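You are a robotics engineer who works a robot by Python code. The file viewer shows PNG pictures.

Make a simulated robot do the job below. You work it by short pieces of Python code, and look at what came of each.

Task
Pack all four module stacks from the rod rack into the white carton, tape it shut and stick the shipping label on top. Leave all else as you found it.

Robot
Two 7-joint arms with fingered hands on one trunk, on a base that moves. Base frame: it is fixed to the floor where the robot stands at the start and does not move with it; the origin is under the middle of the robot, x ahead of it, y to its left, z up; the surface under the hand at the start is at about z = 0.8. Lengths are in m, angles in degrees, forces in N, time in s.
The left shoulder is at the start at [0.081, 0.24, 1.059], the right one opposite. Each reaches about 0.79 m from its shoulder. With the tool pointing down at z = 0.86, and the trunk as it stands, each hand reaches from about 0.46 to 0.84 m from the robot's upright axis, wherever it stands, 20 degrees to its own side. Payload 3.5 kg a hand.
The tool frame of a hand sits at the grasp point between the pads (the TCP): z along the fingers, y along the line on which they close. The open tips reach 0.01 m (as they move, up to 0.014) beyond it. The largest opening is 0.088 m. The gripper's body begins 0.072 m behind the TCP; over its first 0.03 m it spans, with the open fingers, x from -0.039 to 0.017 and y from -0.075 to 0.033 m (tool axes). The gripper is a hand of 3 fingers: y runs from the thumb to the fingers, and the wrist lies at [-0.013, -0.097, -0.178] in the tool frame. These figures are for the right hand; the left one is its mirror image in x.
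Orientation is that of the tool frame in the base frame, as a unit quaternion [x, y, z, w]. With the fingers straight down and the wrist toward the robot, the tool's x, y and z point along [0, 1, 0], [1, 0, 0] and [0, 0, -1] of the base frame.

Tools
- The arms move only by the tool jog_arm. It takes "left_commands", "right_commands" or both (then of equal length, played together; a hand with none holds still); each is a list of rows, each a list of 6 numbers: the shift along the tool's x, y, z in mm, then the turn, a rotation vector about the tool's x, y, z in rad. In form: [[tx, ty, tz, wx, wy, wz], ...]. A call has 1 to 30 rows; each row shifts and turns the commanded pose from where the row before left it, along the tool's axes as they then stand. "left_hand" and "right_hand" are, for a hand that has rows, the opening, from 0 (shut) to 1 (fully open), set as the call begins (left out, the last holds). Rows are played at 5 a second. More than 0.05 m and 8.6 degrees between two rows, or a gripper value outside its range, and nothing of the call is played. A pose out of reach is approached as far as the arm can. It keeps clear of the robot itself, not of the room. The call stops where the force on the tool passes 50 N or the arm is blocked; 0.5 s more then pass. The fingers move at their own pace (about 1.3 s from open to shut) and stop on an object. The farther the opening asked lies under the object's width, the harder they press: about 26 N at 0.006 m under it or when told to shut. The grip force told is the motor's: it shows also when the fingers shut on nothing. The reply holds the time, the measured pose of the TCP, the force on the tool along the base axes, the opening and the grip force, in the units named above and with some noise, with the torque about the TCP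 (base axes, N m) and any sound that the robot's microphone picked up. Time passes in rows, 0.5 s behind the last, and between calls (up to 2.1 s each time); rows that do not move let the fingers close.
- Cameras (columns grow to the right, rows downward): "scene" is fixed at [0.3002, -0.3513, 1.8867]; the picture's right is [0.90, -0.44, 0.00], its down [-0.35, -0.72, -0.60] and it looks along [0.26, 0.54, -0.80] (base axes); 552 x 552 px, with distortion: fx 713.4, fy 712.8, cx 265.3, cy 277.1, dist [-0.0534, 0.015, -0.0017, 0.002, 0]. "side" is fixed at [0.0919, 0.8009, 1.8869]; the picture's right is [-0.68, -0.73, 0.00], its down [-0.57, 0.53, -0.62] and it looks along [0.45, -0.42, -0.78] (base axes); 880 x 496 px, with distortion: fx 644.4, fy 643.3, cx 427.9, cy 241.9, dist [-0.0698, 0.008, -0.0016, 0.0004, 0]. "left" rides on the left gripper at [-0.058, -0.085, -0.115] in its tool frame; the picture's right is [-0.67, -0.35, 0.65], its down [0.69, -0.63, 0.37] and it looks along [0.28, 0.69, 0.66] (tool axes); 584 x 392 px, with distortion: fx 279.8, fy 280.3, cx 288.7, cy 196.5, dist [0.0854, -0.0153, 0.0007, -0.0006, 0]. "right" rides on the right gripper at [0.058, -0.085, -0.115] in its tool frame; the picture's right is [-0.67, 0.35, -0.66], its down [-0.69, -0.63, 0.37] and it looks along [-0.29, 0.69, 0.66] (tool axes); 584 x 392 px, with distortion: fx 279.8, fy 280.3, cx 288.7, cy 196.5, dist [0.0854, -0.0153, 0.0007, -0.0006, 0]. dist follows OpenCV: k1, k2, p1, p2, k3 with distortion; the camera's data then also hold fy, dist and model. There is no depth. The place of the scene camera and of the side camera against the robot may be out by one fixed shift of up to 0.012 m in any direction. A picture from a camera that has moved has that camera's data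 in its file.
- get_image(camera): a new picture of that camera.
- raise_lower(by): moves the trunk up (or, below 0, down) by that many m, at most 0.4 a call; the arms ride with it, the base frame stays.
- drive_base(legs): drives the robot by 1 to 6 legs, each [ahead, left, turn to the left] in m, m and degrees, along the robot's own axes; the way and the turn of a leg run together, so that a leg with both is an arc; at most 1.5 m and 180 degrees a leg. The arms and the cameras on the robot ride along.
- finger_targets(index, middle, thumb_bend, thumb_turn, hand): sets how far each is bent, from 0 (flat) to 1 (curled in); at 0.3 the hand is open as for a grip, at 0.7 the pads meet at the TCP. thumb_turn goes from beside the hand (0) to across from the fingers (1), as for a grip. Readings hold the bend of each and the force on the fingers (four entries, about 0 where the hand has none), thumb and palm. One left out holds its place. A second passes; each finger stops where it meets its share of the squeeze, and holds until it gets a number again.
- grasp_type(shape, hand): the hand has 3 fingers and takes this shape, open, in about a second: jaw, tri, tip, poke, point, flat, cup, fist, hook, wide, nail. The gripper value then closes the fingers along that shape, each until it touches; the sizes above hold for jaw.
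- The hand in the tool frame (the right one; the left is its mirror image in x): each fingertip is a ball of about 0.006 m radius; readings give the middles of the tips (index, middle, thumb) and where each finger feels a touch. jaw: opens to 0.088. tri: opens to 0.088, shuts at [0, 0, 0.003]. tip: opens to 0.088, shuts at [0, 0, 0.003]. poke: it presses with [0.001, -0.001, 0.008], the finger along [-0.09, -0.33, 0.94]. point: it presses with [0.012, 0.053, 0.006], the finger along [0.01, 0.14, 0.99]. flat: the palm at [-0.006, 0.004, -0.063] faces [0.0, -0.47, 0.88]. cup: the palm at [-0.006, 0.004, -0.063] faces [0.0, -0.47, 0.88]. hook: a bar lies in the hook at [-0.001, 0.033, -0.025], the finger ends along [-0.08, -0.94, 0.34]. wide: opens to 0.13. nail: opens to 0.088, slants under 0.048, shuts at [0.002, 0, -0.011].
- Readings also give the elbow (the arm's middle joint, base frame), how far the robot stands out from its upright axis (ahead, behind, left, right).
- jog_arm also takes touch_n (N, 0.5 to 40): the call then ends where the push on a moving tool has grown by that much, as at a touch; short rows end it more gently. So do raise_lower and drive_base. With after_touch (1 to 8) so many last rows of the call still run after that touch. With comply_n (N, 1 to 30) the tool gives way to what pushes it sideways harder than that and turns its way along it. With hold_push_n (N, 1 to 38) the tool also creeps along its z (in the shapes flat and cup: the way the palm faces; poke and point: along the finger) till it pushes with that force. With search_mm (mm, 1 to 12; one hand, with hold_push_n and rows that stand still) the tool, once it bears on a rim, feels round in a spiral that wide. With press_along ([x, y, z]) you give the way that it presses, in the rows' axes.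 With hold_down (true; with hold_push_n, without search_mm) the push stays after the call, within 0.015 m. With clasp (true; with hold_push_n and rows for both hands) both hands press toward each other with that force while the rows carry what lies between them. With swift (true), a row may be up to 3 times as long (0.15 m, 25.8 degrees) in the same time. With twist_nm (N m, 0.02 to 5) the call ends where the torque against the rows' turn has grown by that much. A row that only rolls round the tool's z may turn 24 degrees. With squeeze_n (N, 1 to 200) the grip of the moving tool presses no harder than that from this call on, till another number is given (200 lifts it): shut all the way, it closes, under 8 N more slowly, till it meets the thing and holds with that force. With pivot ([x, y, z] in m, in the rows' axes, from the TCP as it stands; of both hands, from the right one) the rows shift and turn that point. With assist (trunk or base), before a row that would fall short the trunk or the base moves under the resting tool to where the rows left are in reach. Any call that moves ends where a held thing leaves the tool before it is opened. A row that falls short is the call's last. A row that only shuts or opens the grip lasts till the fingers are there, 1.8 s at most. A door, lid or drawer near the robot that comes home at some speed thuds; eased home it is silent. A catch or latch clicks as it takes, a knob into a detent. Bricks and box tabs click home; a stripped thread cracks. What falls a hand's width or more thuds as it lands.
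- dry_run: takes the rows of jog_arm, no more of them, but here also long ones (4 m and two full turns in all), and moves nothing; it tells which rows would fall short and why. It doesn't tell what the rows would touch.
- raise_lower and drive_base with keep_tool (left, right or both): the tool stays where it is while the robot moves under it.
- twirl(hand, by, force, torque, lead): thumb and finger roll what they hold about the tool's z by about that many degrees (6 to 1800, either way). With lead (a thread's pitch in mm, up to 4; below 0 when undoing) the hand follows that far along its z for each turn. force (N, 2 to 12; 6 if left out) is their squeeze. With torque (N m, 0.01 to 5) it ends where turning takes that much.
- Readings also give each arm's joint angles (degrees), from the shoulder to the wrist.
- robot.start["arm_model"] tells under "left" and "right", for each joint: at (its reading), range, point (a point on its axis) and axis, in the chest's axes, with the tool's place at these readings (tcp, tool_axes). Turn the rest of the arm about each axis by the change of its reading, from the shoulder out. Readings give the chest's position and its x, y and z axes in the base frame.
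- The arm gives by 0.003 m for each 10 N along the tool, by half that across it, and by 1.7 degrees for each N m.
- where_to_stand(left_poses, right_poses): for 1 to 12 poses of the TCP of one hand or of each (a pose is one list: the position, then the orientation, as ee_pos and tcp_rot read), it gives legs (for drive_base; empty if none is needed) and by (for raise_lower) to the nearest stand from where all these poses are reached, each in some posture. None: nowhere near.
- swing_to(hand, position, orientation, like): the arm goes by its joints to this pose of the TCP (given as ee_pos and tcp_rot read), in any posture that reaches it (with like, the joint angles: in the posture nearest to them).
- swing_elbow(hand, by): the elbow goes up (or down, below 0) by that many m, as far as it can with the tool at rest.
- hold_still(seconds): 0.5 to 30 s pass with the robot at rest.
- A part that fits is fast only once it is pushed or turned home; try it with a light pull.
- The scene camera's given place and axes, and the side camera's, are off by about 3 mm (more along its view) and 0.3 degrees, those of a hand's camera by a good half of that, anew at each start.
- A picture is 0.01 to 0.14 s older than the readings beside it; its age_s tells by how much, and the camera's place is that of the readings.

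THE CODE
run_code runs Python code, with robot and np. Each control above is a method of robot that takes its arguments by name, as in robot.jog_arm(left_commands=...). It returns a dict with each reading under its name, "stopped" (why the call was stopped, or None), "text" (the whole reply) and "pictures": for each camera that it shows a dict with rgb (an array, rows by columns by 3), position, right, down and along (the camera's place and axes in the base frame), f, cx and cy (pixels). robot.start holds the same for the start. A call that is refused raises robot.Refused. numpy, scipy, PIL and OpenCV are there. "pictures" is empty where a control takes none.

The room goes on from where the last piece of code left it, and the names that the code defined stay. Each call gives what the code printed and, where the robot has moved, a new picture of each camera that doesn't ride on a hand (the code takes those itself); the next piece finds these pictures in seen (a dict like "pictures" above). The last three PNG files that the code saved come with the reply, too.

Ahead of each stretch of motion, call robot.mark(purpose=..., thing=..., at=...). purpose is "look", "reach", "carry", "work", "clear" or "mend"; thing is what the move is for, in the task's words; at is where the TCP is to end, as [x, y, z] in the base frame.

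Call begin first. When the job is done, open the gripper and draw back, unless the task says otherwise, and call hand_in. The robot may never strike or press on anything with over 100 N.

Request:
begin()

```text
The code runs in /workdir/runs/start0.
time: 0.0
left_ee_pos: [0.4058, 0.3885, 1.0854]
left_tcp_rot: [0.707, 0.707, 0.0, 0.0]
left_force: [-0.1, -0.5, 0.7]
left_moment: [-0.01, 0.02, -0.02]
left_gripper_width: 0.0876
left_grasp_force: 0.1
left_shape: jaw
left_bend: [0.3, 0.3, 0.3, 0.97]
left_finger forces: [0.0, 0.0, 0.0, 0.0, 0.1, 0.0]
left_fingertips: [[-0.005, 0.0493, 0.0028], [0.0092, 0.0501, 0.0031], [-0.0006, -0.0503, 0.0007]]
left_joint angles: [-3.2, 95.9, 57.5, 120.2, 130.9, -110.4, 70.2]
left_elbow: [0.1058, 0.5358, 1.1097]
right_ee_pos: [0.4446, 0.0528, 1.074]
right_tcp_rot: [0.707, 0.707, 0.0, -0.001]
right_force: [0.4, 0.4, -0.1]
right_moment: [-0.02, 0.03, -0.01]
right_gripper_width: 0.0874
right_grasp_force: 0.2
right_shape: jaw
right_bend: [0.3, 0.3, 0.3, 0.97]
right_finger forces: [0.0, 0.1, 0.0, 0.1, 0.1, 0.0]
right_fingertips: [[0.005, 0.0494, 0.0016], [-0.0091, 0.05, 0.003], [0.0, -0.0499, 0.0006]]
right_joint angles: [142.7, 39.9, -86.4, 106.7, -118.1, 99.6, -113.1]
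right_elbow: [0.3271, -0.2469, 1.2864]
trunk travel left (down, up): [-0.15, 0.305]
robot x, y, heading: [-0.0029, -0.0033, -0.2]
stands out: [0.508, 0.234, 0.607, 0.308]
chest position: [0.0456, 0.0014, 1.0681]
chest axes: [[0.9696, -0.0004, -0.2448], [0.0, 1.0, -0.0017], [0.2448, 0.0016, 0.9696]]
at 0 s; pictures: scene, side
```

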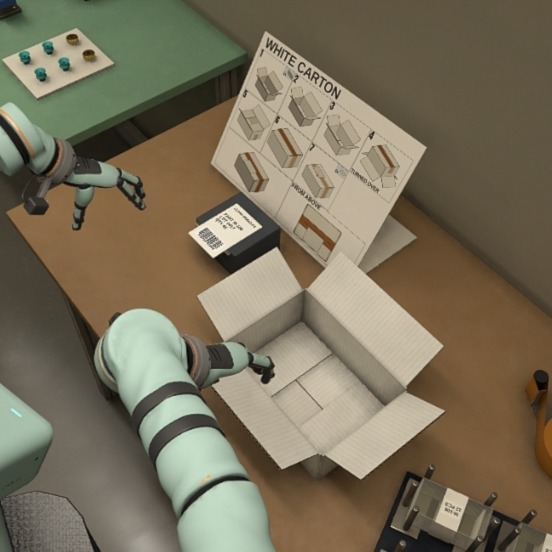

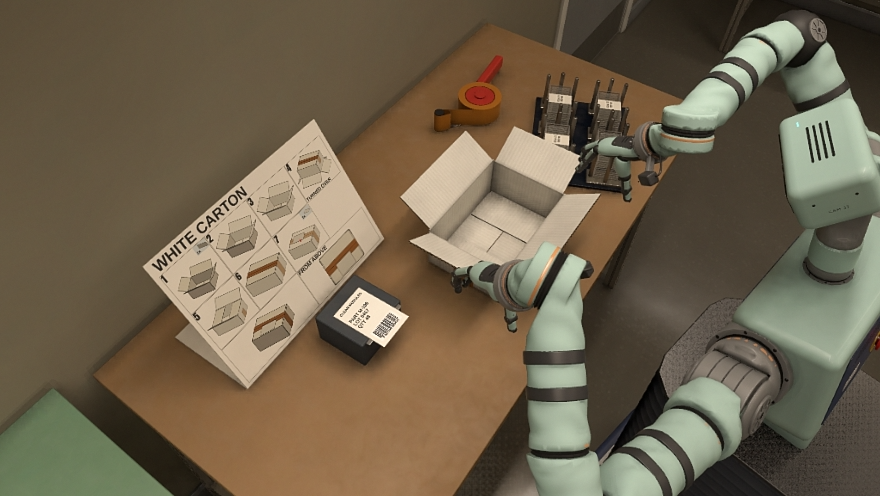

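```python
import numpy as np, cv2
from PIL import Image
print(robot.start.keys())
for k,v in robot.start['pictures'].items():
    print(k,{a:(b if a!='rgb' else b.shape) for a,b in v.items()})
print(robot.start['arm_model'])
def save(name,rgb,box=None,s=1):
    im=Image.fromarray(np.asarray(rgb).astype(np.uint8))
    if box is not None: im=im.crop(box)
    if s!=1: im=im.resize((int(im.width*s),int(im.height*s)),Image.LANCZOS)
    im.save(name)
P=robot.start['pictures']
save('a.png',P['scene']['rgb'],(190,20,440,290),4.5)
save('b.png',P['side']['rgb'],(130,110,420,400),4)
save('c.png',P['side']['rgb'],(390,30,690,290),4)
```

```text
dict_keys(['stopped', 'text', 'time', 'left_ee_pos', 'left_tcp_rot', 'left_force', 'left_moment', 'left_gripper_width', 'left_grasp_force', 'left_shape', 'left_bend', 'left_finger forces', 'left_fingertips', 'left_joint angles', 'left_elbow', 'right_ee_pos', 'right_tcp_rot', 'right_force', 'right_moment', 'right_gripper_width', 'right_grasp_force', 'right_shape', 'right_bend', 'right_finger forces', 'right_fingertips', 'right_joint angles', 'right_elbow', 'trunk travel left (down, up)', 'robot x, y, heading', 'stands out', 'chest position', 'chest axes', 'pictures', 'arm_model'])
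scene {'position': array([ 0.3002, -0.3513,  1.8867]), 'right': array([ 0.8968, -0.4423,  0.    ]), 'down': array([-0.3549, -0.7195, -0.597 ]), 'along': array([ 0.2641,  0.5354, -0.8022]), 'f': 713.4, 'cx': 265.3, 'cy': 277.1, 'fy': 712.8, 'dist': array([-0.0534,  0.015 , -0.0017,  0.002 ,  0.    ]), 'model': 'radial', 'age_s': 0.035, 'rgb': (552, 552, 3)}
right {'position': array([0.36  , 0.1108, 1.1906]), 'right': array([ 0.3517, -0.6684,  0.6554]), 'down': array([-0.6296, -0.6869, -0.3627]), 'along': array([ 0.6927, -0.2851, -0.6624]), 'f': 279.8, 'cx': 288.7, 'cy': 196.5, 'fy': 280.3, 'dist': array([ 0.0854, -0.0153,  0.0007, -0.0006,  0.    ]), 'model': 'radial', 'age_s': 0.043, 'rgb': (392, 584, 3)}
left {'position': array([0.3188, 0.3305, 1.199 ]), 'right': array([-0.35  , -0.6696, -0.6552]), 'down': array([-0.6282,  0.6866, -0.3661]), 'along': array([ 0.695 ,  0.2835, -0.6608]), 'f': 279.8, 'cx': 288.7, 'cy': 196.5, 'fy': 280.3, 'dist': array([ 0.0854, -0.0153,  0.0007, -0.0006,  0.    ]), 'model': 'radial', 'age_s': 0.042, 'rgb': (392, 584, 3)}
side {'position': array([0.0919, 0.8009, 1.8869]), 'right': array([-0.6826, -0.7308,  0.    ]), 'down': array([-0.5721,  0.5343, -0.6222]), 'along': array([ 0.4548, -0.4247, -0.7828]), 'f': 644.4, 'cx': 427.9, 'cy': 241.9, 'fy': 643.3, 'dist': array([-0.0698,  0.008 , -0.0016,  0.0004,  0.    ]), 'model': 'radial', 'age_s': 0.041, 'rgb': (496, 880, 3)}
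{'left': {'at': [-3.16, 95.88, 57.54, 120.18, 130.94, -110.43, 70.24], 'range': [[-66.0, 170.0], [-23.0, 147.0], [-147.0, 147.0], [2.0, 144.0], [-164.0, 164.0], [-164.0, 164.0], [-172.0, 172.0]], 'point': [[0.0364, 0.1712, 0.0009], [0.0353, 0.2386, 0.001], [0.0342, 0.3285, 0.0104], [0.0485, 0.5358, 0.0558], [0.103, 0.5076, 0.1296], [0.2014, 0.3972, 0.2558], [0.2443, 0.3973, 0.2214]], 'axis': [[0.0013, -0.9549, -0.2971], [0.9986, 0.0168, -0.0496], [0.0115, -0.9945, -0.1043], [0.8152, 0.0698, -0.575], [-0.5064, 0.5677, -0.649], [-0.8998, -0.2921, -0.3242], [-0.7805, -0.0018, 0.6251]], 'slides': [False, False, False, False, False, False, False], 'tcp': [0.3392, 0.3849, 0.1074], 'tool_axes': [[-0.0003, 1.0, 0.0026], [0.969, -0.0003, 0.2471], [0.2471, 0.0026, -0.969]]}, 'right': {'at': [142.74, 39.92, -86.38, 106.68, -118.07, 99.59, -113.09], 'range': [[-66.0, 170.0], [-23.0, 147.0], [-147.0, 147.0], [2.0, 144.0], [-164.0, 164.0], [-164.0, 164.0], [-172.0, 172.0]], 'point': [[0.0365, -0.1748, 0.0003], [0.0485, -0.2317, 0.0344], [0.0987, -0.2455, 0.1082], [0.2212, -0.2495, 0.2822], [0.2395, -0.1556, 0.2891], [0.2425, 0.0357, 0.2546], [0.2854, 0.0359, 0.2202]], 'axis': [[-0.0005, -0.9558, 0.294], [0.7978, -0.1776, -0.5762], [0.5559, -0.1534, 0.817], [-0.8109, 0.116, 0.5735], [0.0155, 0.9841, -0.1771], [-0.1088, 0.342, -0.9334], [0.7799, 0.0024, -0.6259]], 'slides': [False, False, False, False, False, False, False], 'tcp': [0.3802, 0.0489, 0.1062], 'tool_axes': [[-0.0009, 1.0, 0.0027], [0.9692, 0.0002, 0.2462], [0.2462, 0.0029, -0.9692]]}}
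at 0 s; pictures: a.png, b.png, c.png
```

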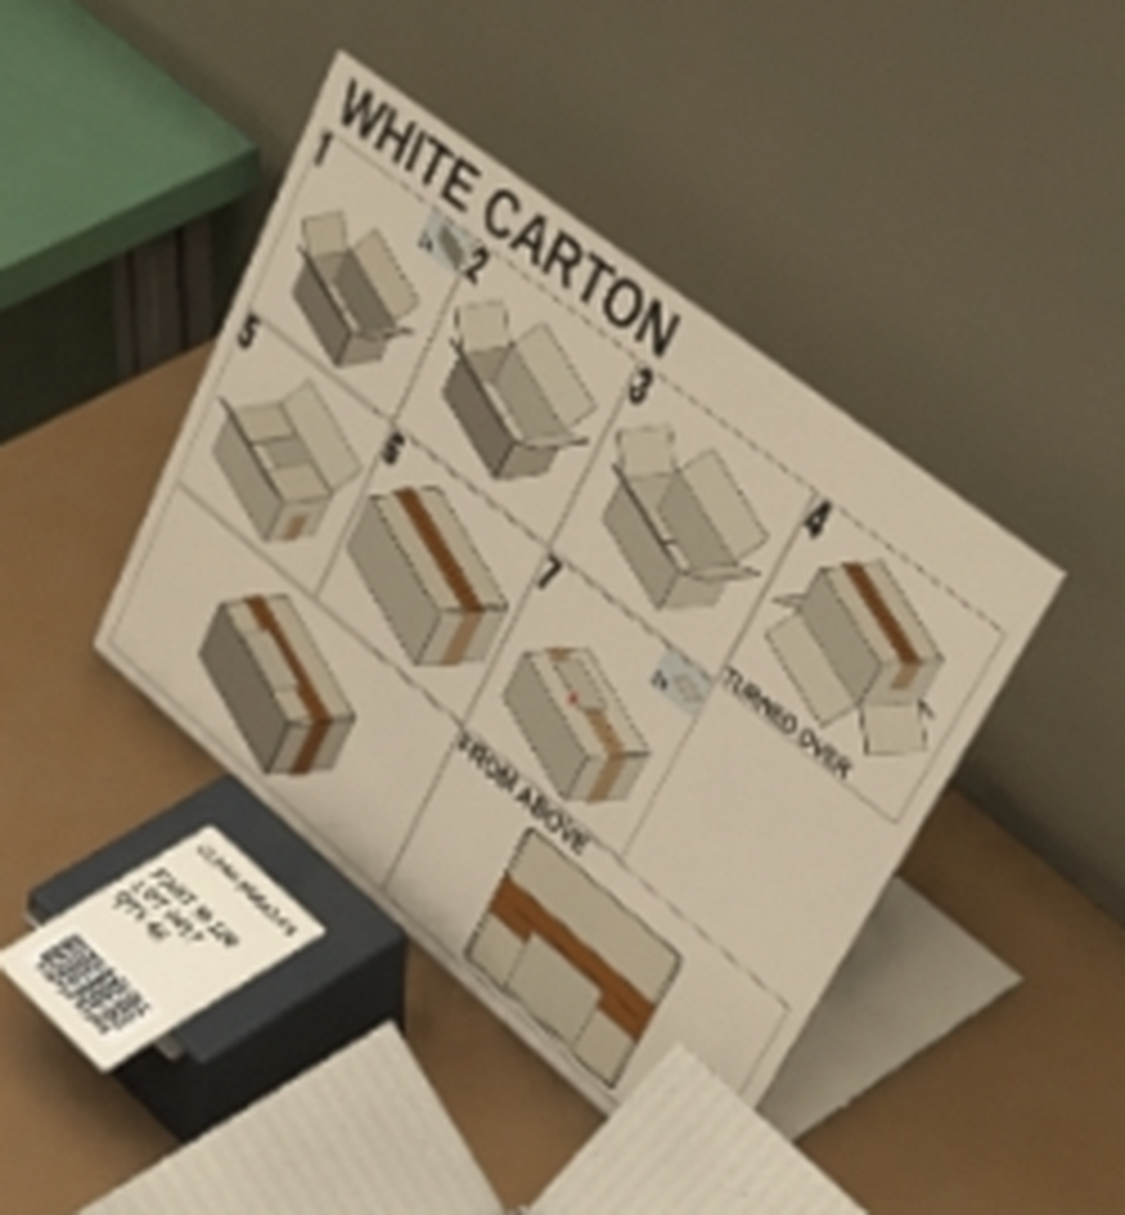

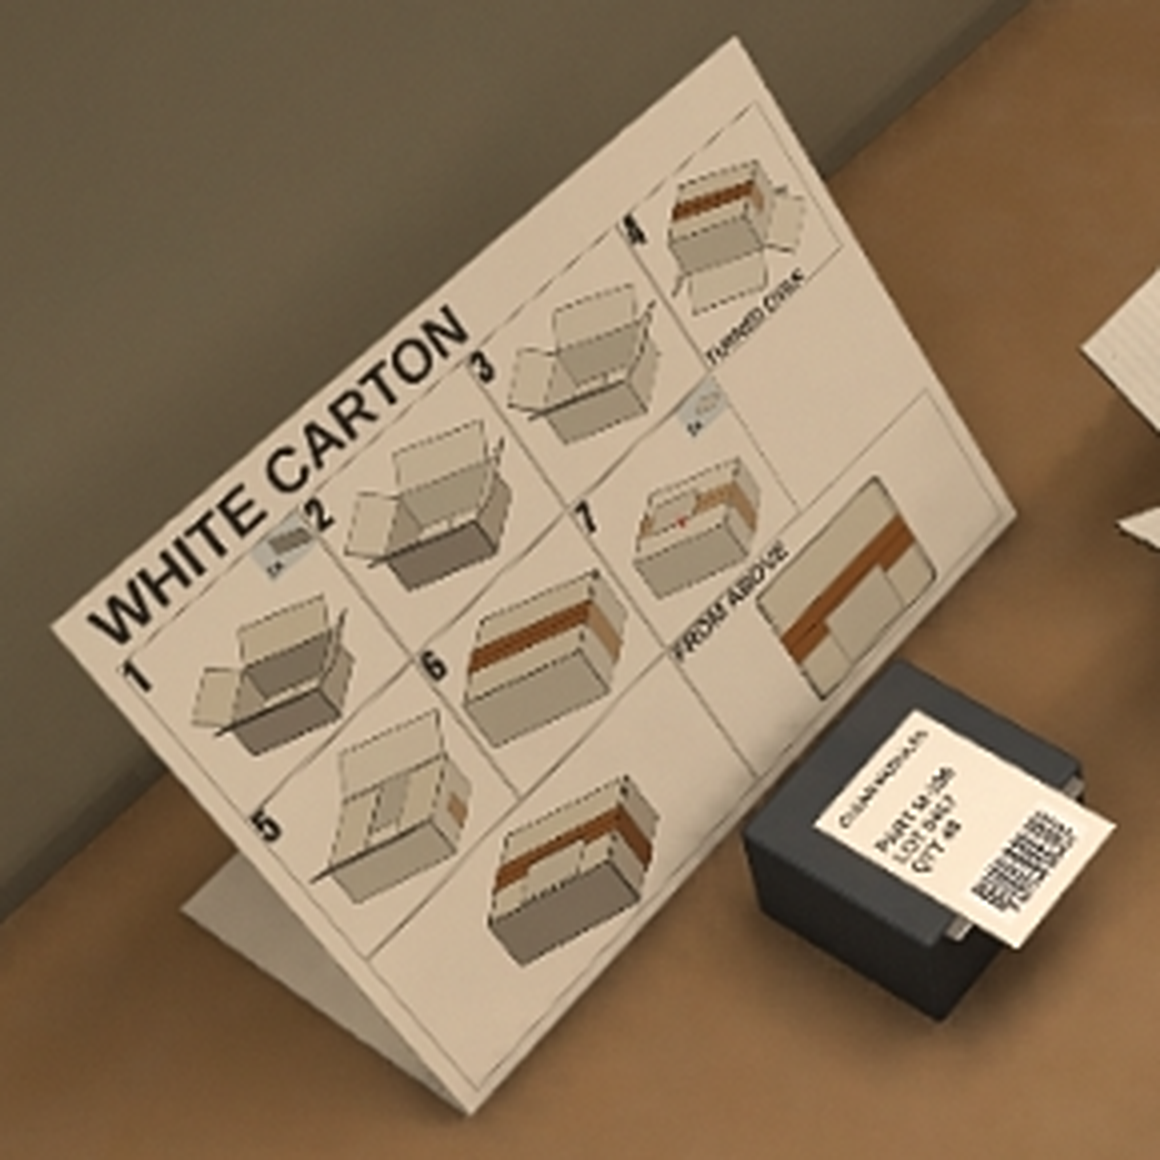

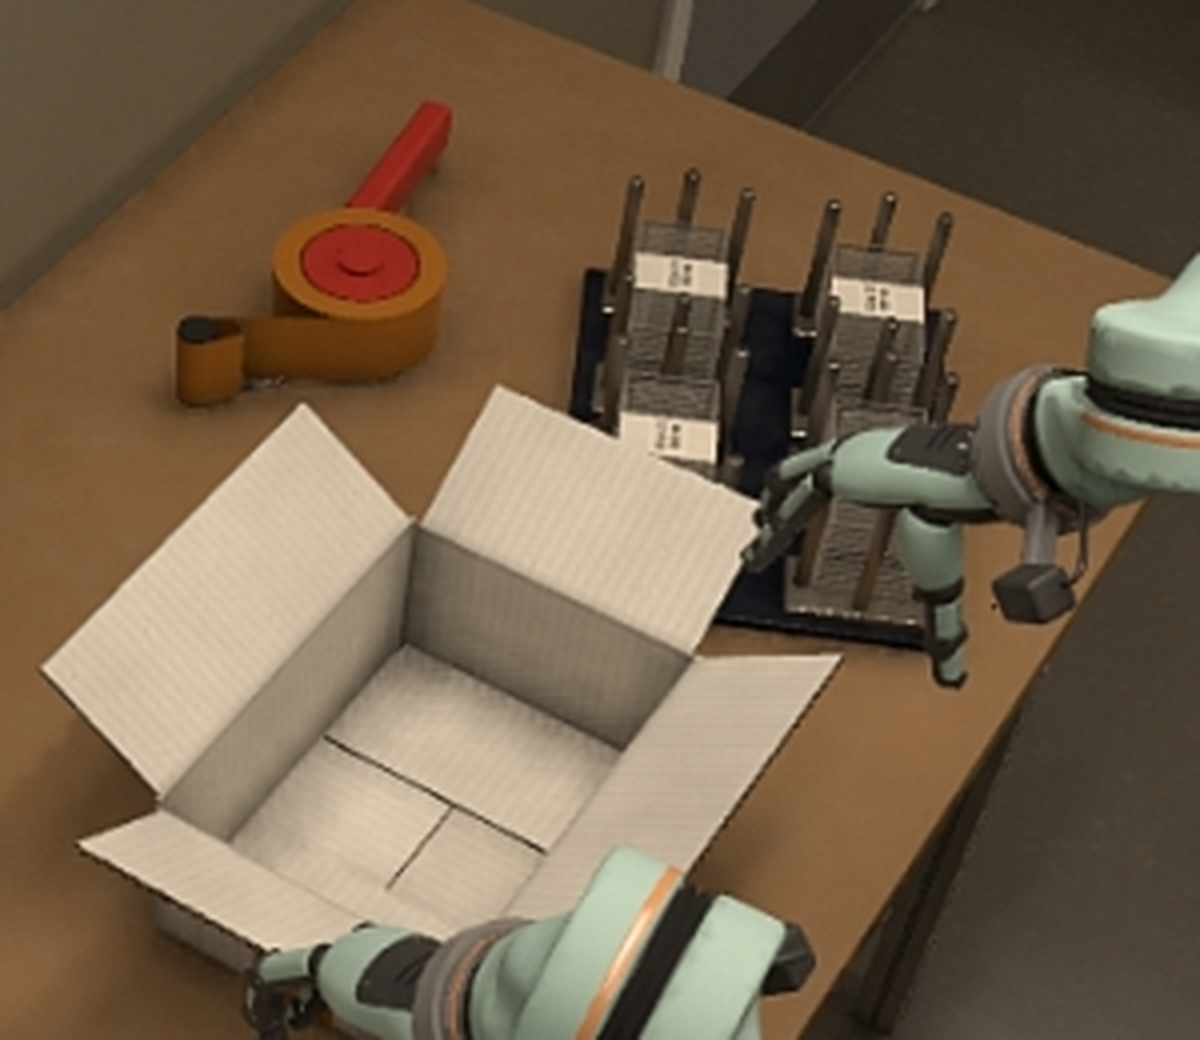

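```python
save('a.png',P['right']['rgb'],None,2)
save('b.png',P['left']['rgb'],None,2)
save('c.png',P['scene']['rgb'],(180,230,552,552),3)
```

```text
at 0 s; pictures: a.png, b.png, c.png
```

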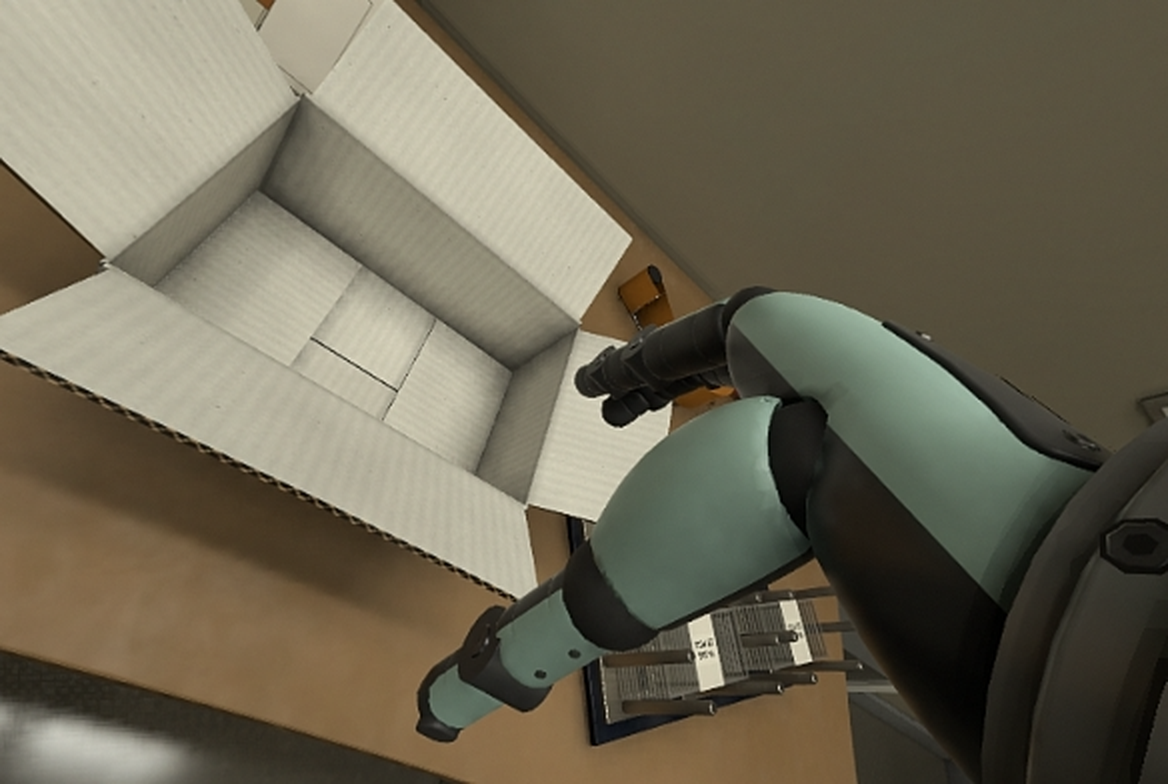

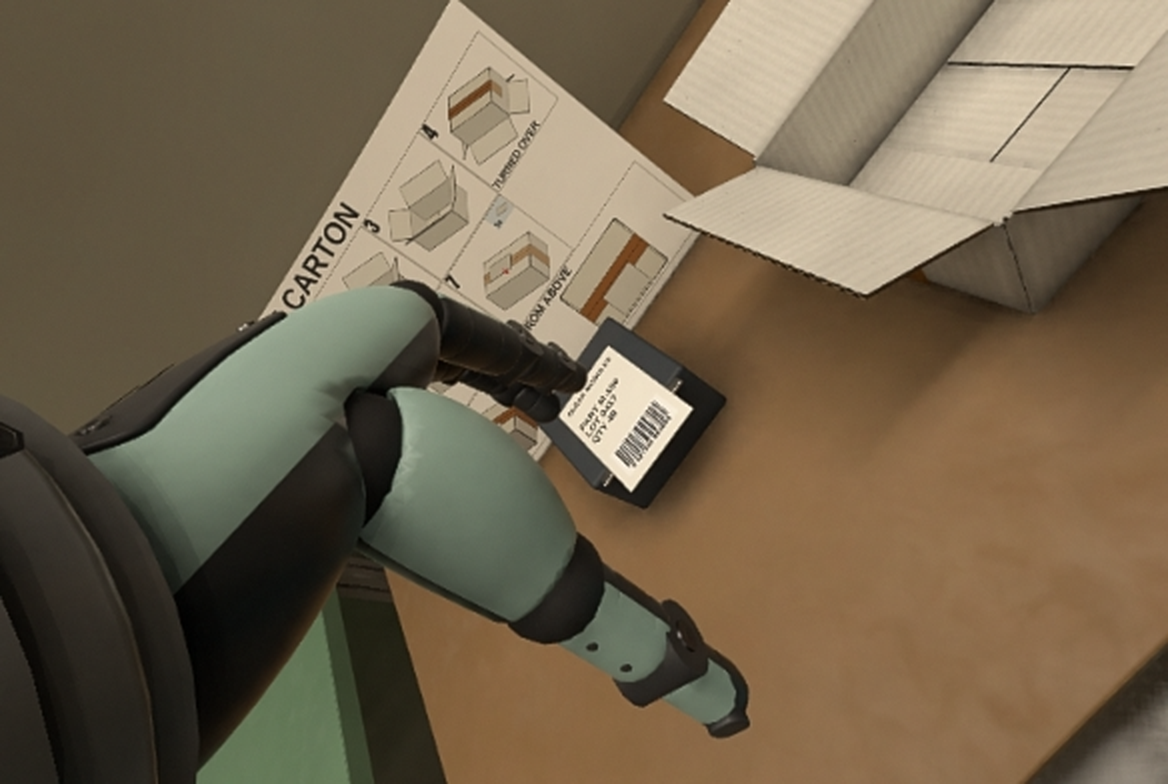

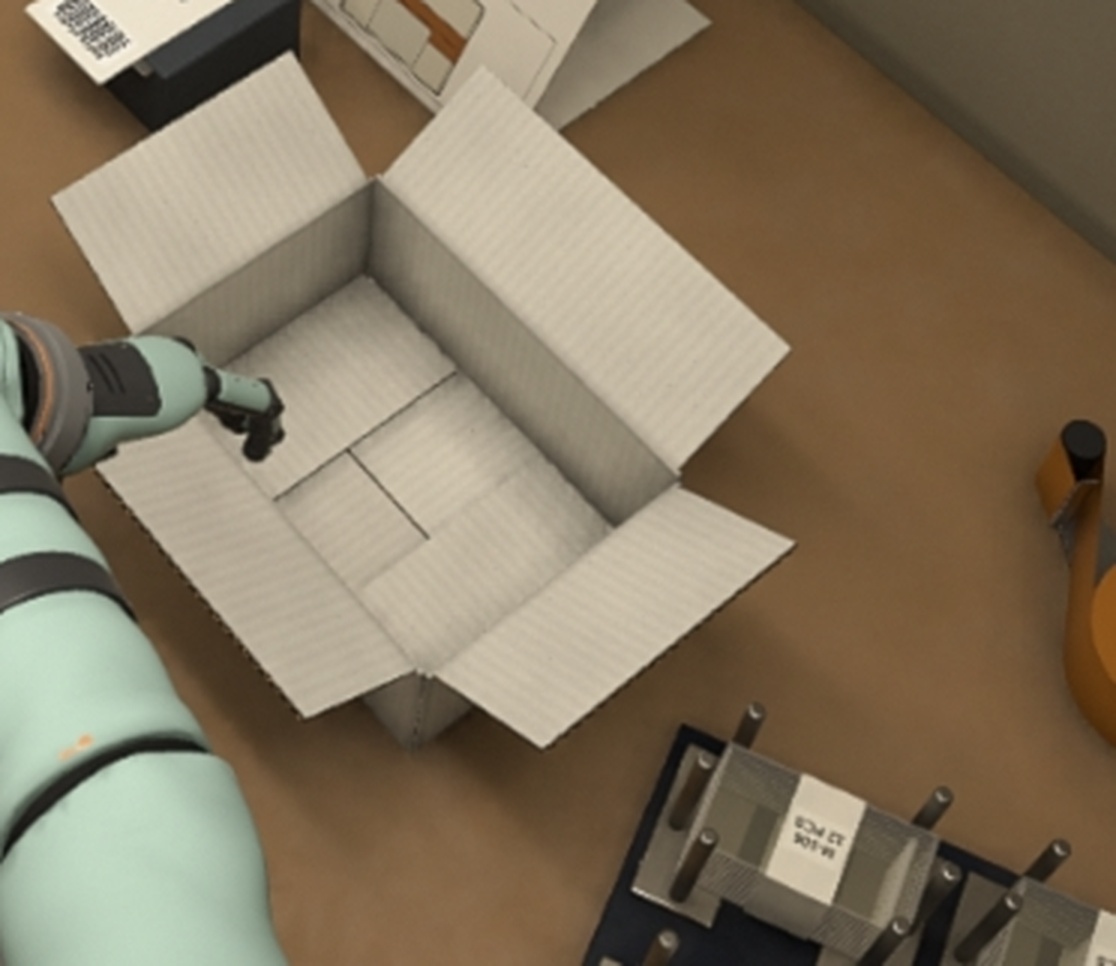

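```python
from scipy.spatial.transform import Rotation as Rot
np.set_printoptions(precision=4,suppress=True,linewidth=150)
def K(c): return np.array([[c['f'],0,c['cx']],[0,c.get('fy',c['f']),c['cy']],[0,0,1.]])
def Rc(c):
    R=np.array([c['right'],c['down'],c['along']],float)
    u,s,vt=np.linalg.svd(R); return u@vt
def ray(c,uv):
    p=cv2.undistortPointsIter(np.array([[uv]],float),K(c),np.array(c['dist'],float),None,None,(cv2.TERM_CRITERIA_COUNT|cv2.TERM_CRITERIA_EPS,50,1e-9))[0,0]
    d=Rc(c).T@np.array([p[0],p[1],1.]); return np.array(c['position'],float),d/np.linalg.norm(d)
def proj(c,X):
    X=np.atleast_2d(np.array(X,float)); Xc=(X-np.array(c['position']))@Rc(c).T
    uv,_=cv2.projectPoints(Xc,np.zeros(3),np.zeros(3),K(c),np.array(c['dist'],float)); return uv[:,0,:]
def onz(c,uv,z):
    o,d=ray(c,uv); return o+d*(z-o[2])/d[2]
def tri(*obs):
    A=np.zeros((3,3));b=np.zeros(3);rs=[]
    for c,uv in obs:
        o,d=ray(c,uv);M=np.eye(3)-np.outer(d,d);A+=M;b+=M@o;rs.append((o,M))
    X=np.linalg.solve(A,b); return X,[round(float(np.linalg.norm(M@(X-o))),4) for o,M in rs]
def crop(name,c,box,s,pts=None,grid=10,lines=None,gain=1):
    rgb=np.asarray(c['rgb']).astype(np.float32)
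    if gain!=1: rgb=255*(rgb/255)**(1/gain)
    x0,y0,x1,y1=box
    im=Image.fromarray(rgb.clip(0,255).astype(np.uint8)).crop(box).resize((int((x1-x0)*s),int((y1-y0)*s)),Image.BICUBIC)
    a=np.array(im)
    f=lambda u,v:(int(round((u-x0+.5)*s-.5)),int(round((v-y0+.5)*s-.5)))
    if grid:
        for u in range((x0//grid+1)*grid,x1,grid):
            p=f(u,y0)[0]; cv2.line(a,(p,0),(p,8),(0,255,255),1)
            if u%(2*grid)==0: cv2.putText(a,str(u),(p-12,20),0,.4,(0,255,255),1)
        for v in range((y0//grid+1)*grid,y1,grid):
            p=f(x0,v)[1]; cv2.line(a,(0,p),(8,p),(0,255,255),1)
            if v%(2*grid)==0: cv2.putText(a,str(v),(10,p+4),0,.4,(0,255,255),1)
    if pts is not None:
        for i,(u,v) in enumerate(proj(c,pts)):
            cv2.circle(a,f(u,v),3,(255,0,255),1); cv2.putText(a,str(i),(f(u,v)[0]+4,f(u,v)[1]-4),0,.4,(255,0,255),1)
    if lines is not None:
        for L in lines:
            L=np.array(L,float); pp=np.concatenate([np.linspace(L[i],L[i+1],8) for i in range(len(L)-1)])
            uv=proj(c,pp); cv2.polylines(a,[np.array([f(u,v) for u,v in uv],np.int32)],False,(0,255,0),1,cv2.LINE_AA)
    Image.fromarray(a).save(name)
sc,sd,rh,lh=P['scene'],P['side'],P['right'],P['left']
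S=lambda u,v:(sc,(180+u/3-.5+1/6,230+v/3-.5+1/6))
D=lambda u,v:(sd,(390+u/4-.375,30+v/4-.375))
Rr=lambda u,v:(rh,(u/2-.25,v/2-.25))
Ll=lambda u,v:(lh,(u/2-.25,v/2-.25))
pts={
'top far-left':[S(377,178),D(160,803),Rr(303,95),Ll(757,163)],
'top far-right':[S(680,478),D(416,522),Rr(580,324)],
'top near-right':[S(424,673),D(694,657),Rr(526,505)],
'top near-left':[Rr(105,262),Ll(1003,220)],
'bot far-left':[S(369,277),Rr(259,190)],
'bot far-right':[D(406,645),Rr(511,371)],
'farflap L':[S(483,65),D(42,667),Ll(664,100)],
'farflap R':[S(790,348),D(303,403),Rr(632,238)],
'rightflap far':[S(797,543),D(498,385)],
'rightflap near':[S(543,748),D(762,503)],
'nearflap R':[S(303,717),D(840,655)],
'leftflap far':[S(291,51),D(79,846),Ll(664,215)],
'leftflap near':[S(52,199),Ll(866,296)],
'seam L':[S(348,451),Rr(312,338),Ll(992,161)],
'seam R':[S(429,539),Rr(398,391),D(451,806),Ll(1069,68)],
}
for k,o in pts.items(): print(k,*tri(*o))
```

```text
top far-left [0.6725 0.2489 0.9044] [0.0024, 0.0079, 0.0031, 0.0073]
top far-right [0.7242 0.0145 0.9056] [0.0015, 0.0056, 0.0043]
top near-right [ 0.5562 -0.0196  0.9064] [0.0026, 0.0063, 0.004]
top near-left [0.4997 0.2144 0.9056] [0.0019, 0.0019]
bot far-left [0.6733 0.2521 0.8009] [0.0002, 0.0002]
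bot far-right [0.723  0.0138 0.8084] [0.0058, 0.0058]
farflap L [0.7456 0.2594 0.9538] [0.0042, 0.0073, 0.0076]
farflap R [0.7944 0.0331 0.9548] [0.0025, 0.0067, 0.0047]
rightflap far [ 0.7354 -0.0577  0.9567] [0.0034, 0.0034]
rightflap near [ 0.5776 -0.0905  0.9567] [0.0063, 0.0063]
nearflap R [ 0.4847 -0.0314  0.9601] [0.0042, 0.0042]
leftflap far [0.6543 0.3188 0.9496] [0.0036, 0.006, 0.007]
leftflap near [0.4903 0.2859 0.95  ] [0.0035, 0.0035]
seam L [0.6011 0.1478 0.8089] [0.0035, 0.0013, 0.0043]
seam R [0.6199 0.0796 0.8077] [0.0014, 0.0026, 0.0094, 0.0069]
at 0 s; pictures: none, as the robot has not moved
```

```python
def pose(r,h): return np.array(r[h+'_ee_pos'],float),Rot.from_quat(r[h+'_tcp_rot']).as_matrix()
def tips(r,h):
    p,R=pose(r,h); return p+np.array(r[h+'_fingertips'])@R.T
st=robot.start
TL,TR=tips(st,'left'),tips(st,'right')
print(proj(sc,TL),proj(sc,TR),proj(sd,TL),proj(sd,TR))
crop('a1.png',sc,(55,160,165,250),7,TL,gain=1.5);crop('a2.png',sc,(220,330,330,420),7,TR,gain=1.5)
crop('b1.png',sd,(435,255,545,345),7,TL,gain=1.5);crop('b2.png',sd,(555,125,665,215),7,TR,gain=1.5)
def montage(name,files,cols=2):
    ims=[Image.open(f) for f in files]; w=max(i.width for i in ims);h=max(i.height for i in ims)
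    rows=(len(ims)+cols-1)//cols; M=Image.new('RGB',(w*cols,h*rows))
    for i,im in enumerate(ims): M.paste(im,((i%cols)*w,(i//cols)*h))
    M.save(name)
crop('c1.png',rh,(190,160,370,390),4,TR,gain=1.5);crop('c2.png',lh,(220,160,400,390),4,TL,gain=1.5)
montage('m.png',['a1.png','a2.png','b1.png','b2.png'])
montage('m2.png',['c1.png','c2.png'])
import os
for f in ['a1.png','a2.png','b1.png','b2.png','c1.png','c2.png']: os.remove(f)
```

```text
[[142.6428 208.8071]
 [139.9335 202.5708]
 [ 78.4937 228.0843]] [[259.7998 371.9229]
 [265.0269 380.9088]
 [190.5735 405.2018]] [[465.7585 287.9538]
 [458.6936 293.0761]
 [512.7586 330.5721]] [[579.6537 174.0286]
 [584.1839 170.5652]
 [627.2581 202.702 ]]
at 0 s; pictures: m.png, m2.png
```

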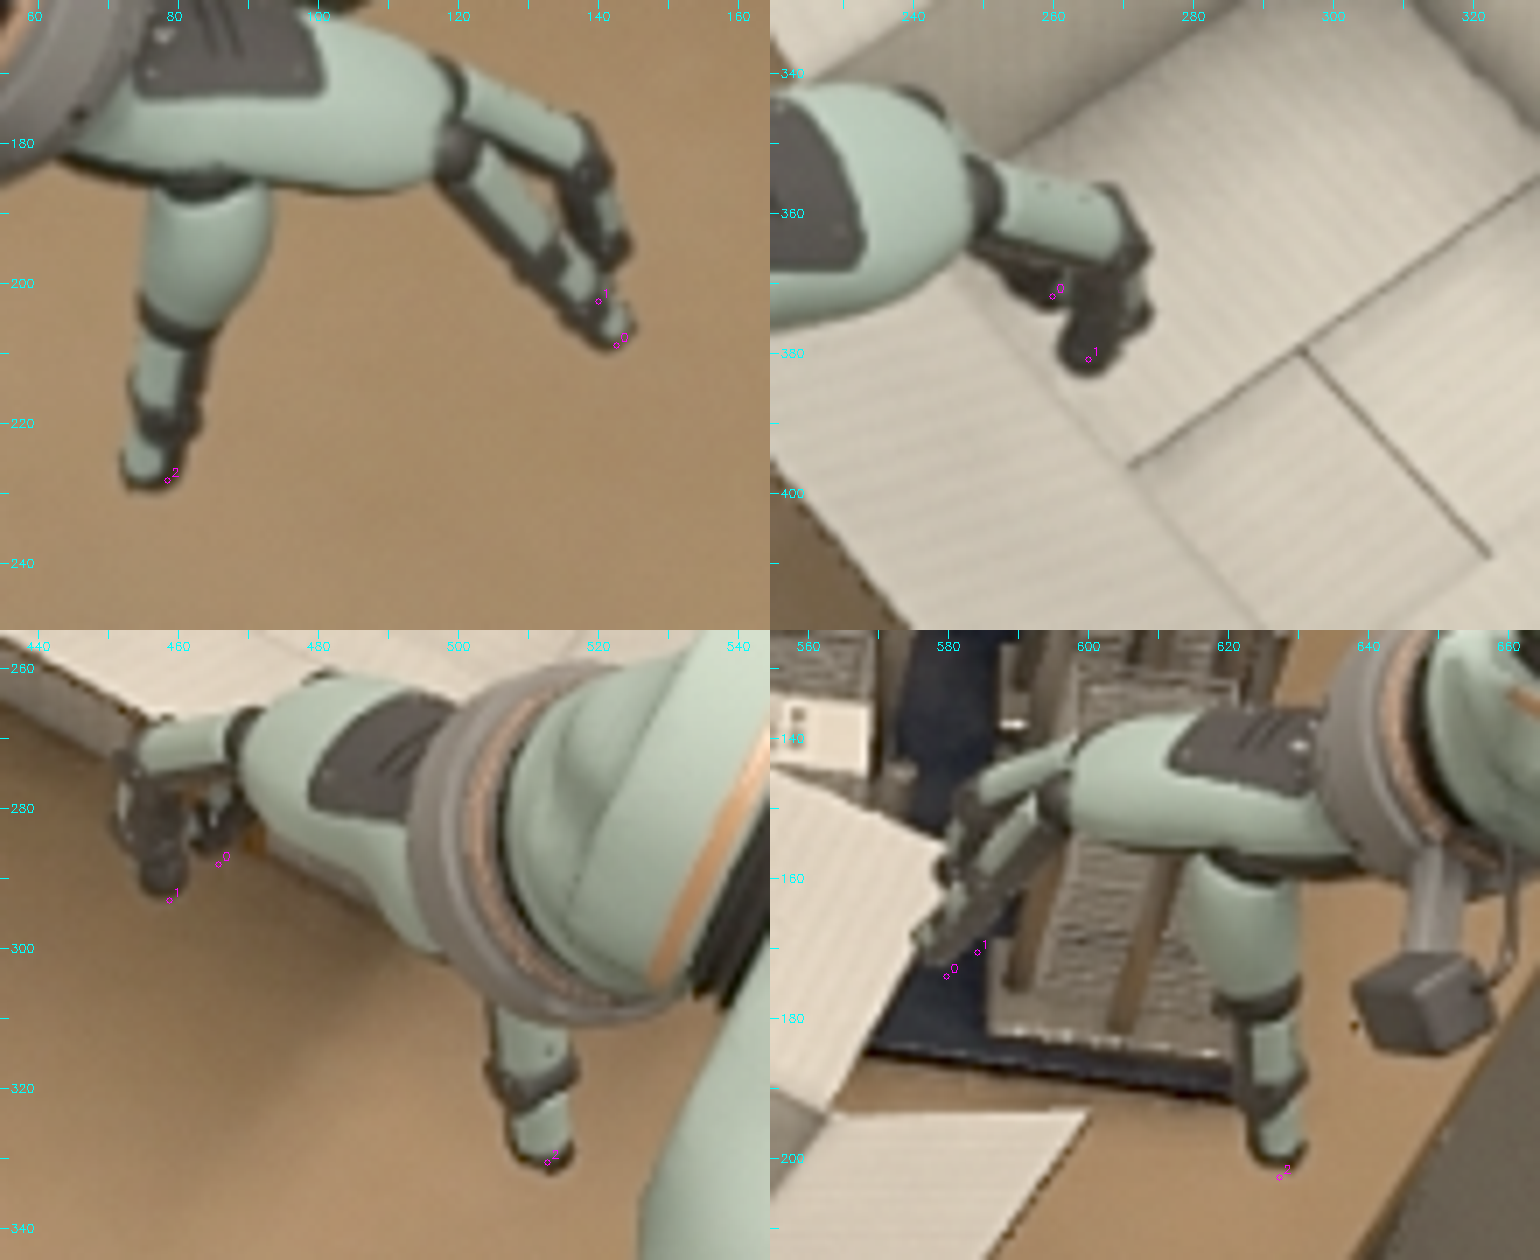

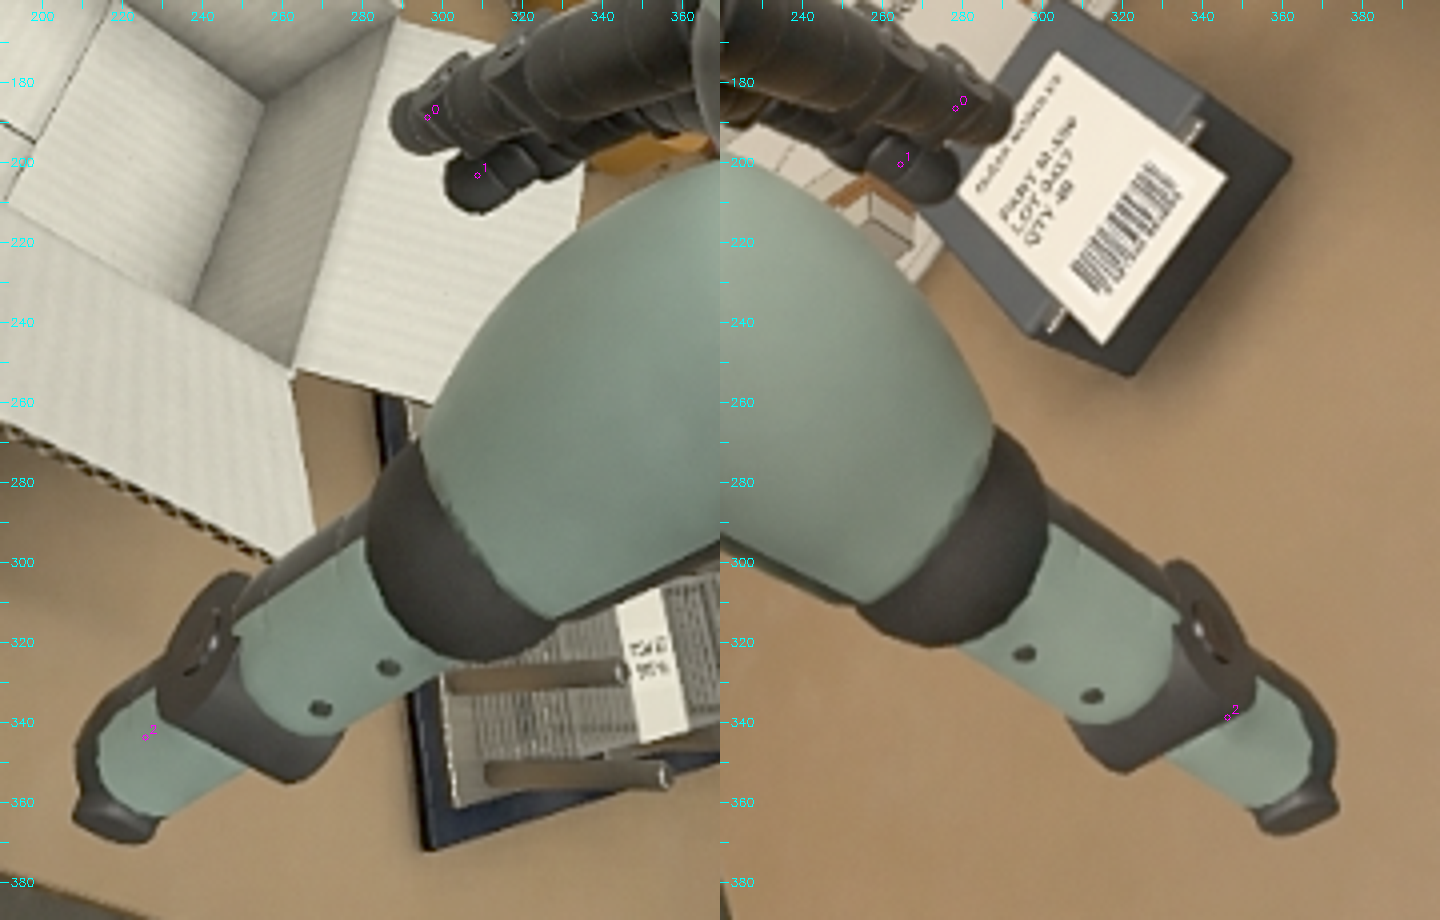

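```python
def grab(cam,n=1):
    cs=[]
    for i in range(n):
        r=robot.get_image(camera=cam); cs.append(r['pictures'][cam])
    c=dict(cs[-1]); c['rgb']=np.mean([np.asarray(x['rgb'],float) for x in cs],0); c['name']=cam
    for k in ['position','right','down','along']: c[k]=np.mean([x[k] for x in cs],0)
    c['spread']=np.std([x['position'] for x in cs],0)
    c['r']={k:v for k,v in r.items() if k!='pictures'}
    return c
A0={k:grab(k,5) for k in ['scene','side','left','right']}
for k,c in A0.items(): print(k,c['position'],c['spread'])
print(c['r']['text'])
crop('a.png',A0['side'],(420,45,650,200),6,gain=1.6)
crop('b.png',A0['scene'],(360,350,552,552),6,gain=1.6)
crop('c.png',A0['right'],(270,110,450,385),4.5,gain=1.6)
```

```text
scene [ 0.3002 -0.3513  1.8867] [0. 0. 0.]
side [0.0919 0.8009 1.8869] [0. 0. 0.]
left [0.3188 0.3305 1.199 ] [0. 0. 0.]
right [0.36   0.1108 1.1906] [0. 0. 0.]
taken
at 0 s; pictures: a.png, b.png, c.png
```

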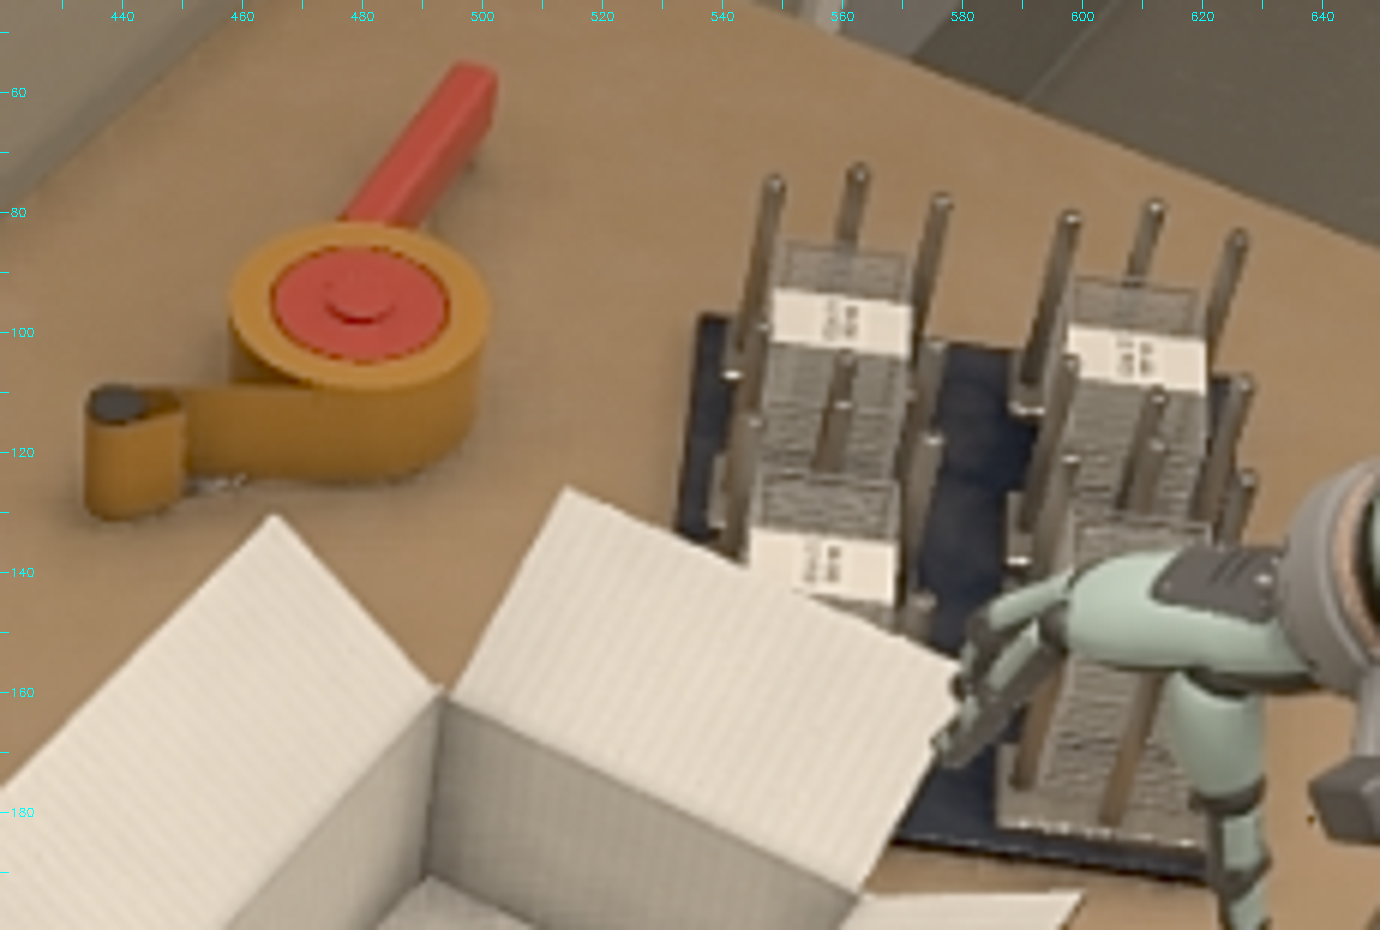

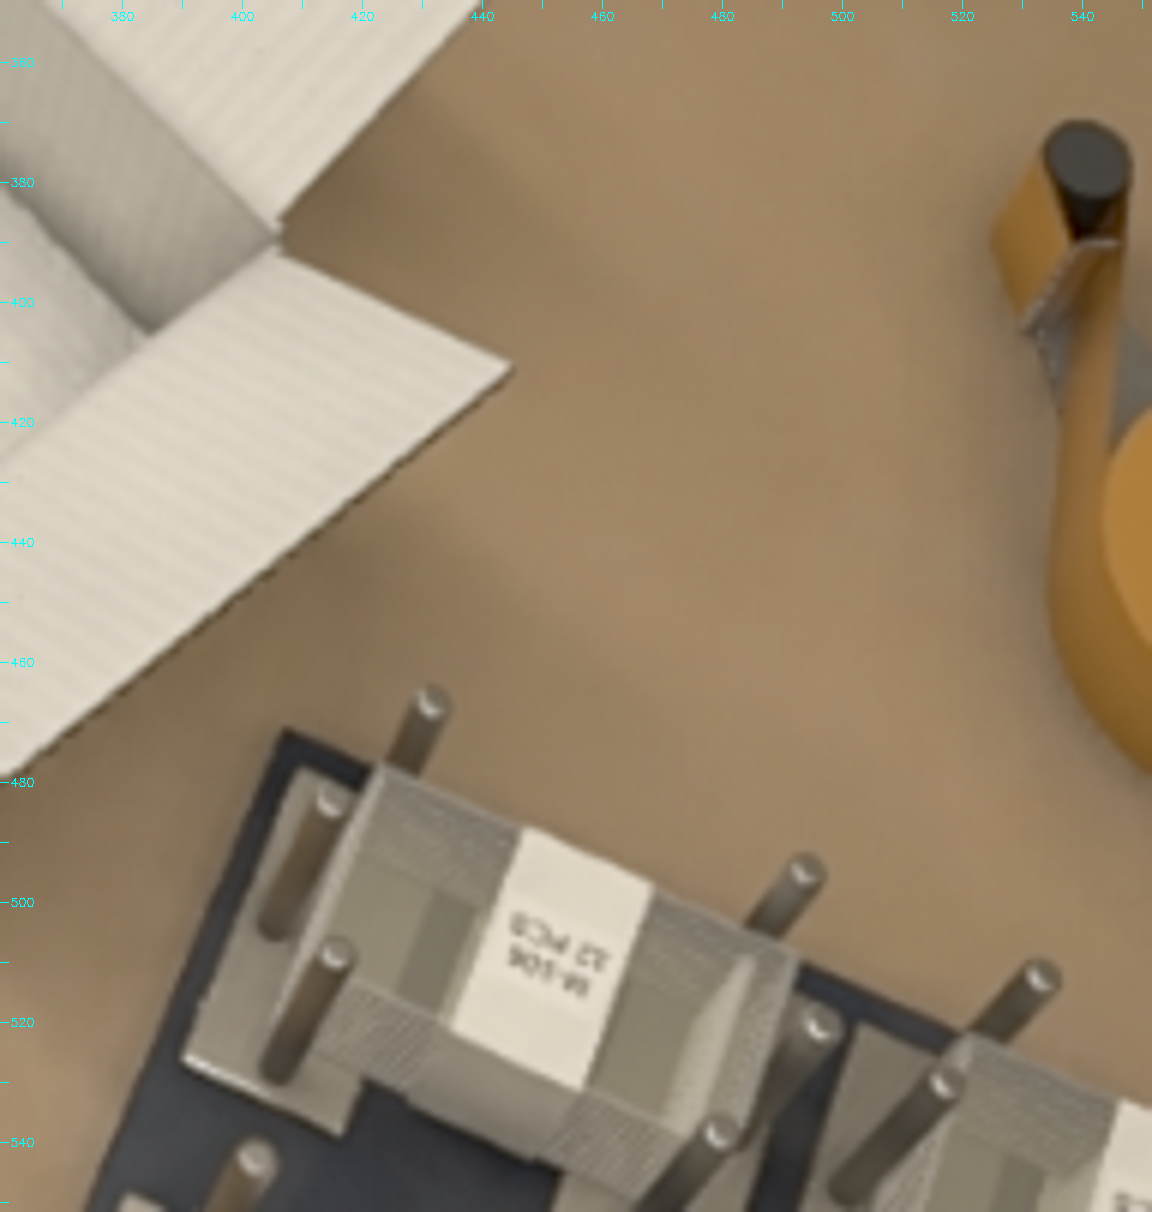

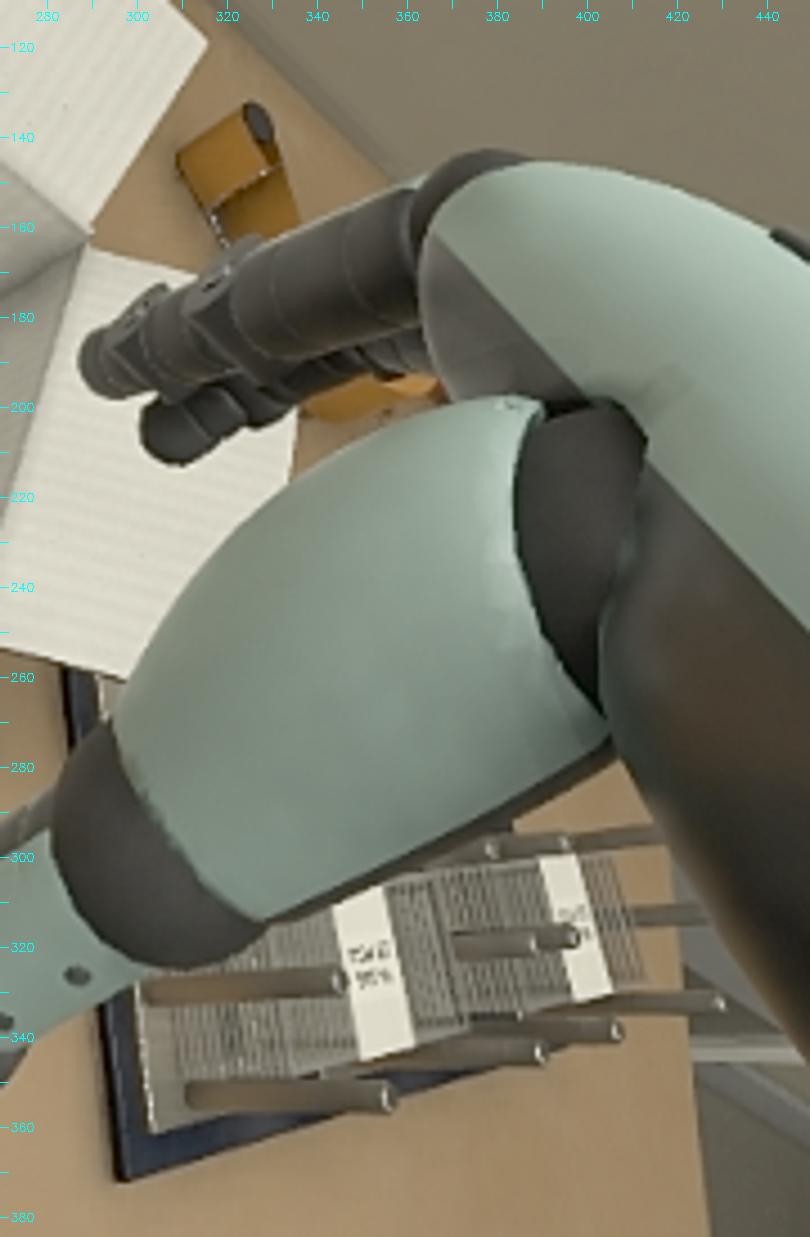

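```python
sc,sd,rh,lh=A0['scene'],A0['side'],A0['right'],A0['left']
crop('t1.png',sc,(180,180,290,280),7,gain=1.3)
crop('t2.png',sd,(310,270,420,370),7,gain=1.3)
crop('t3.png',lh,(262,155,372,255),7,gain=1.3)
montage('m.png',['t1.png','t2.png','t3.png'])
for f in ['t1.png','t2.png','t3.png']: os.remove(f)
```

```text
at 0 s; pictures: m.png
```

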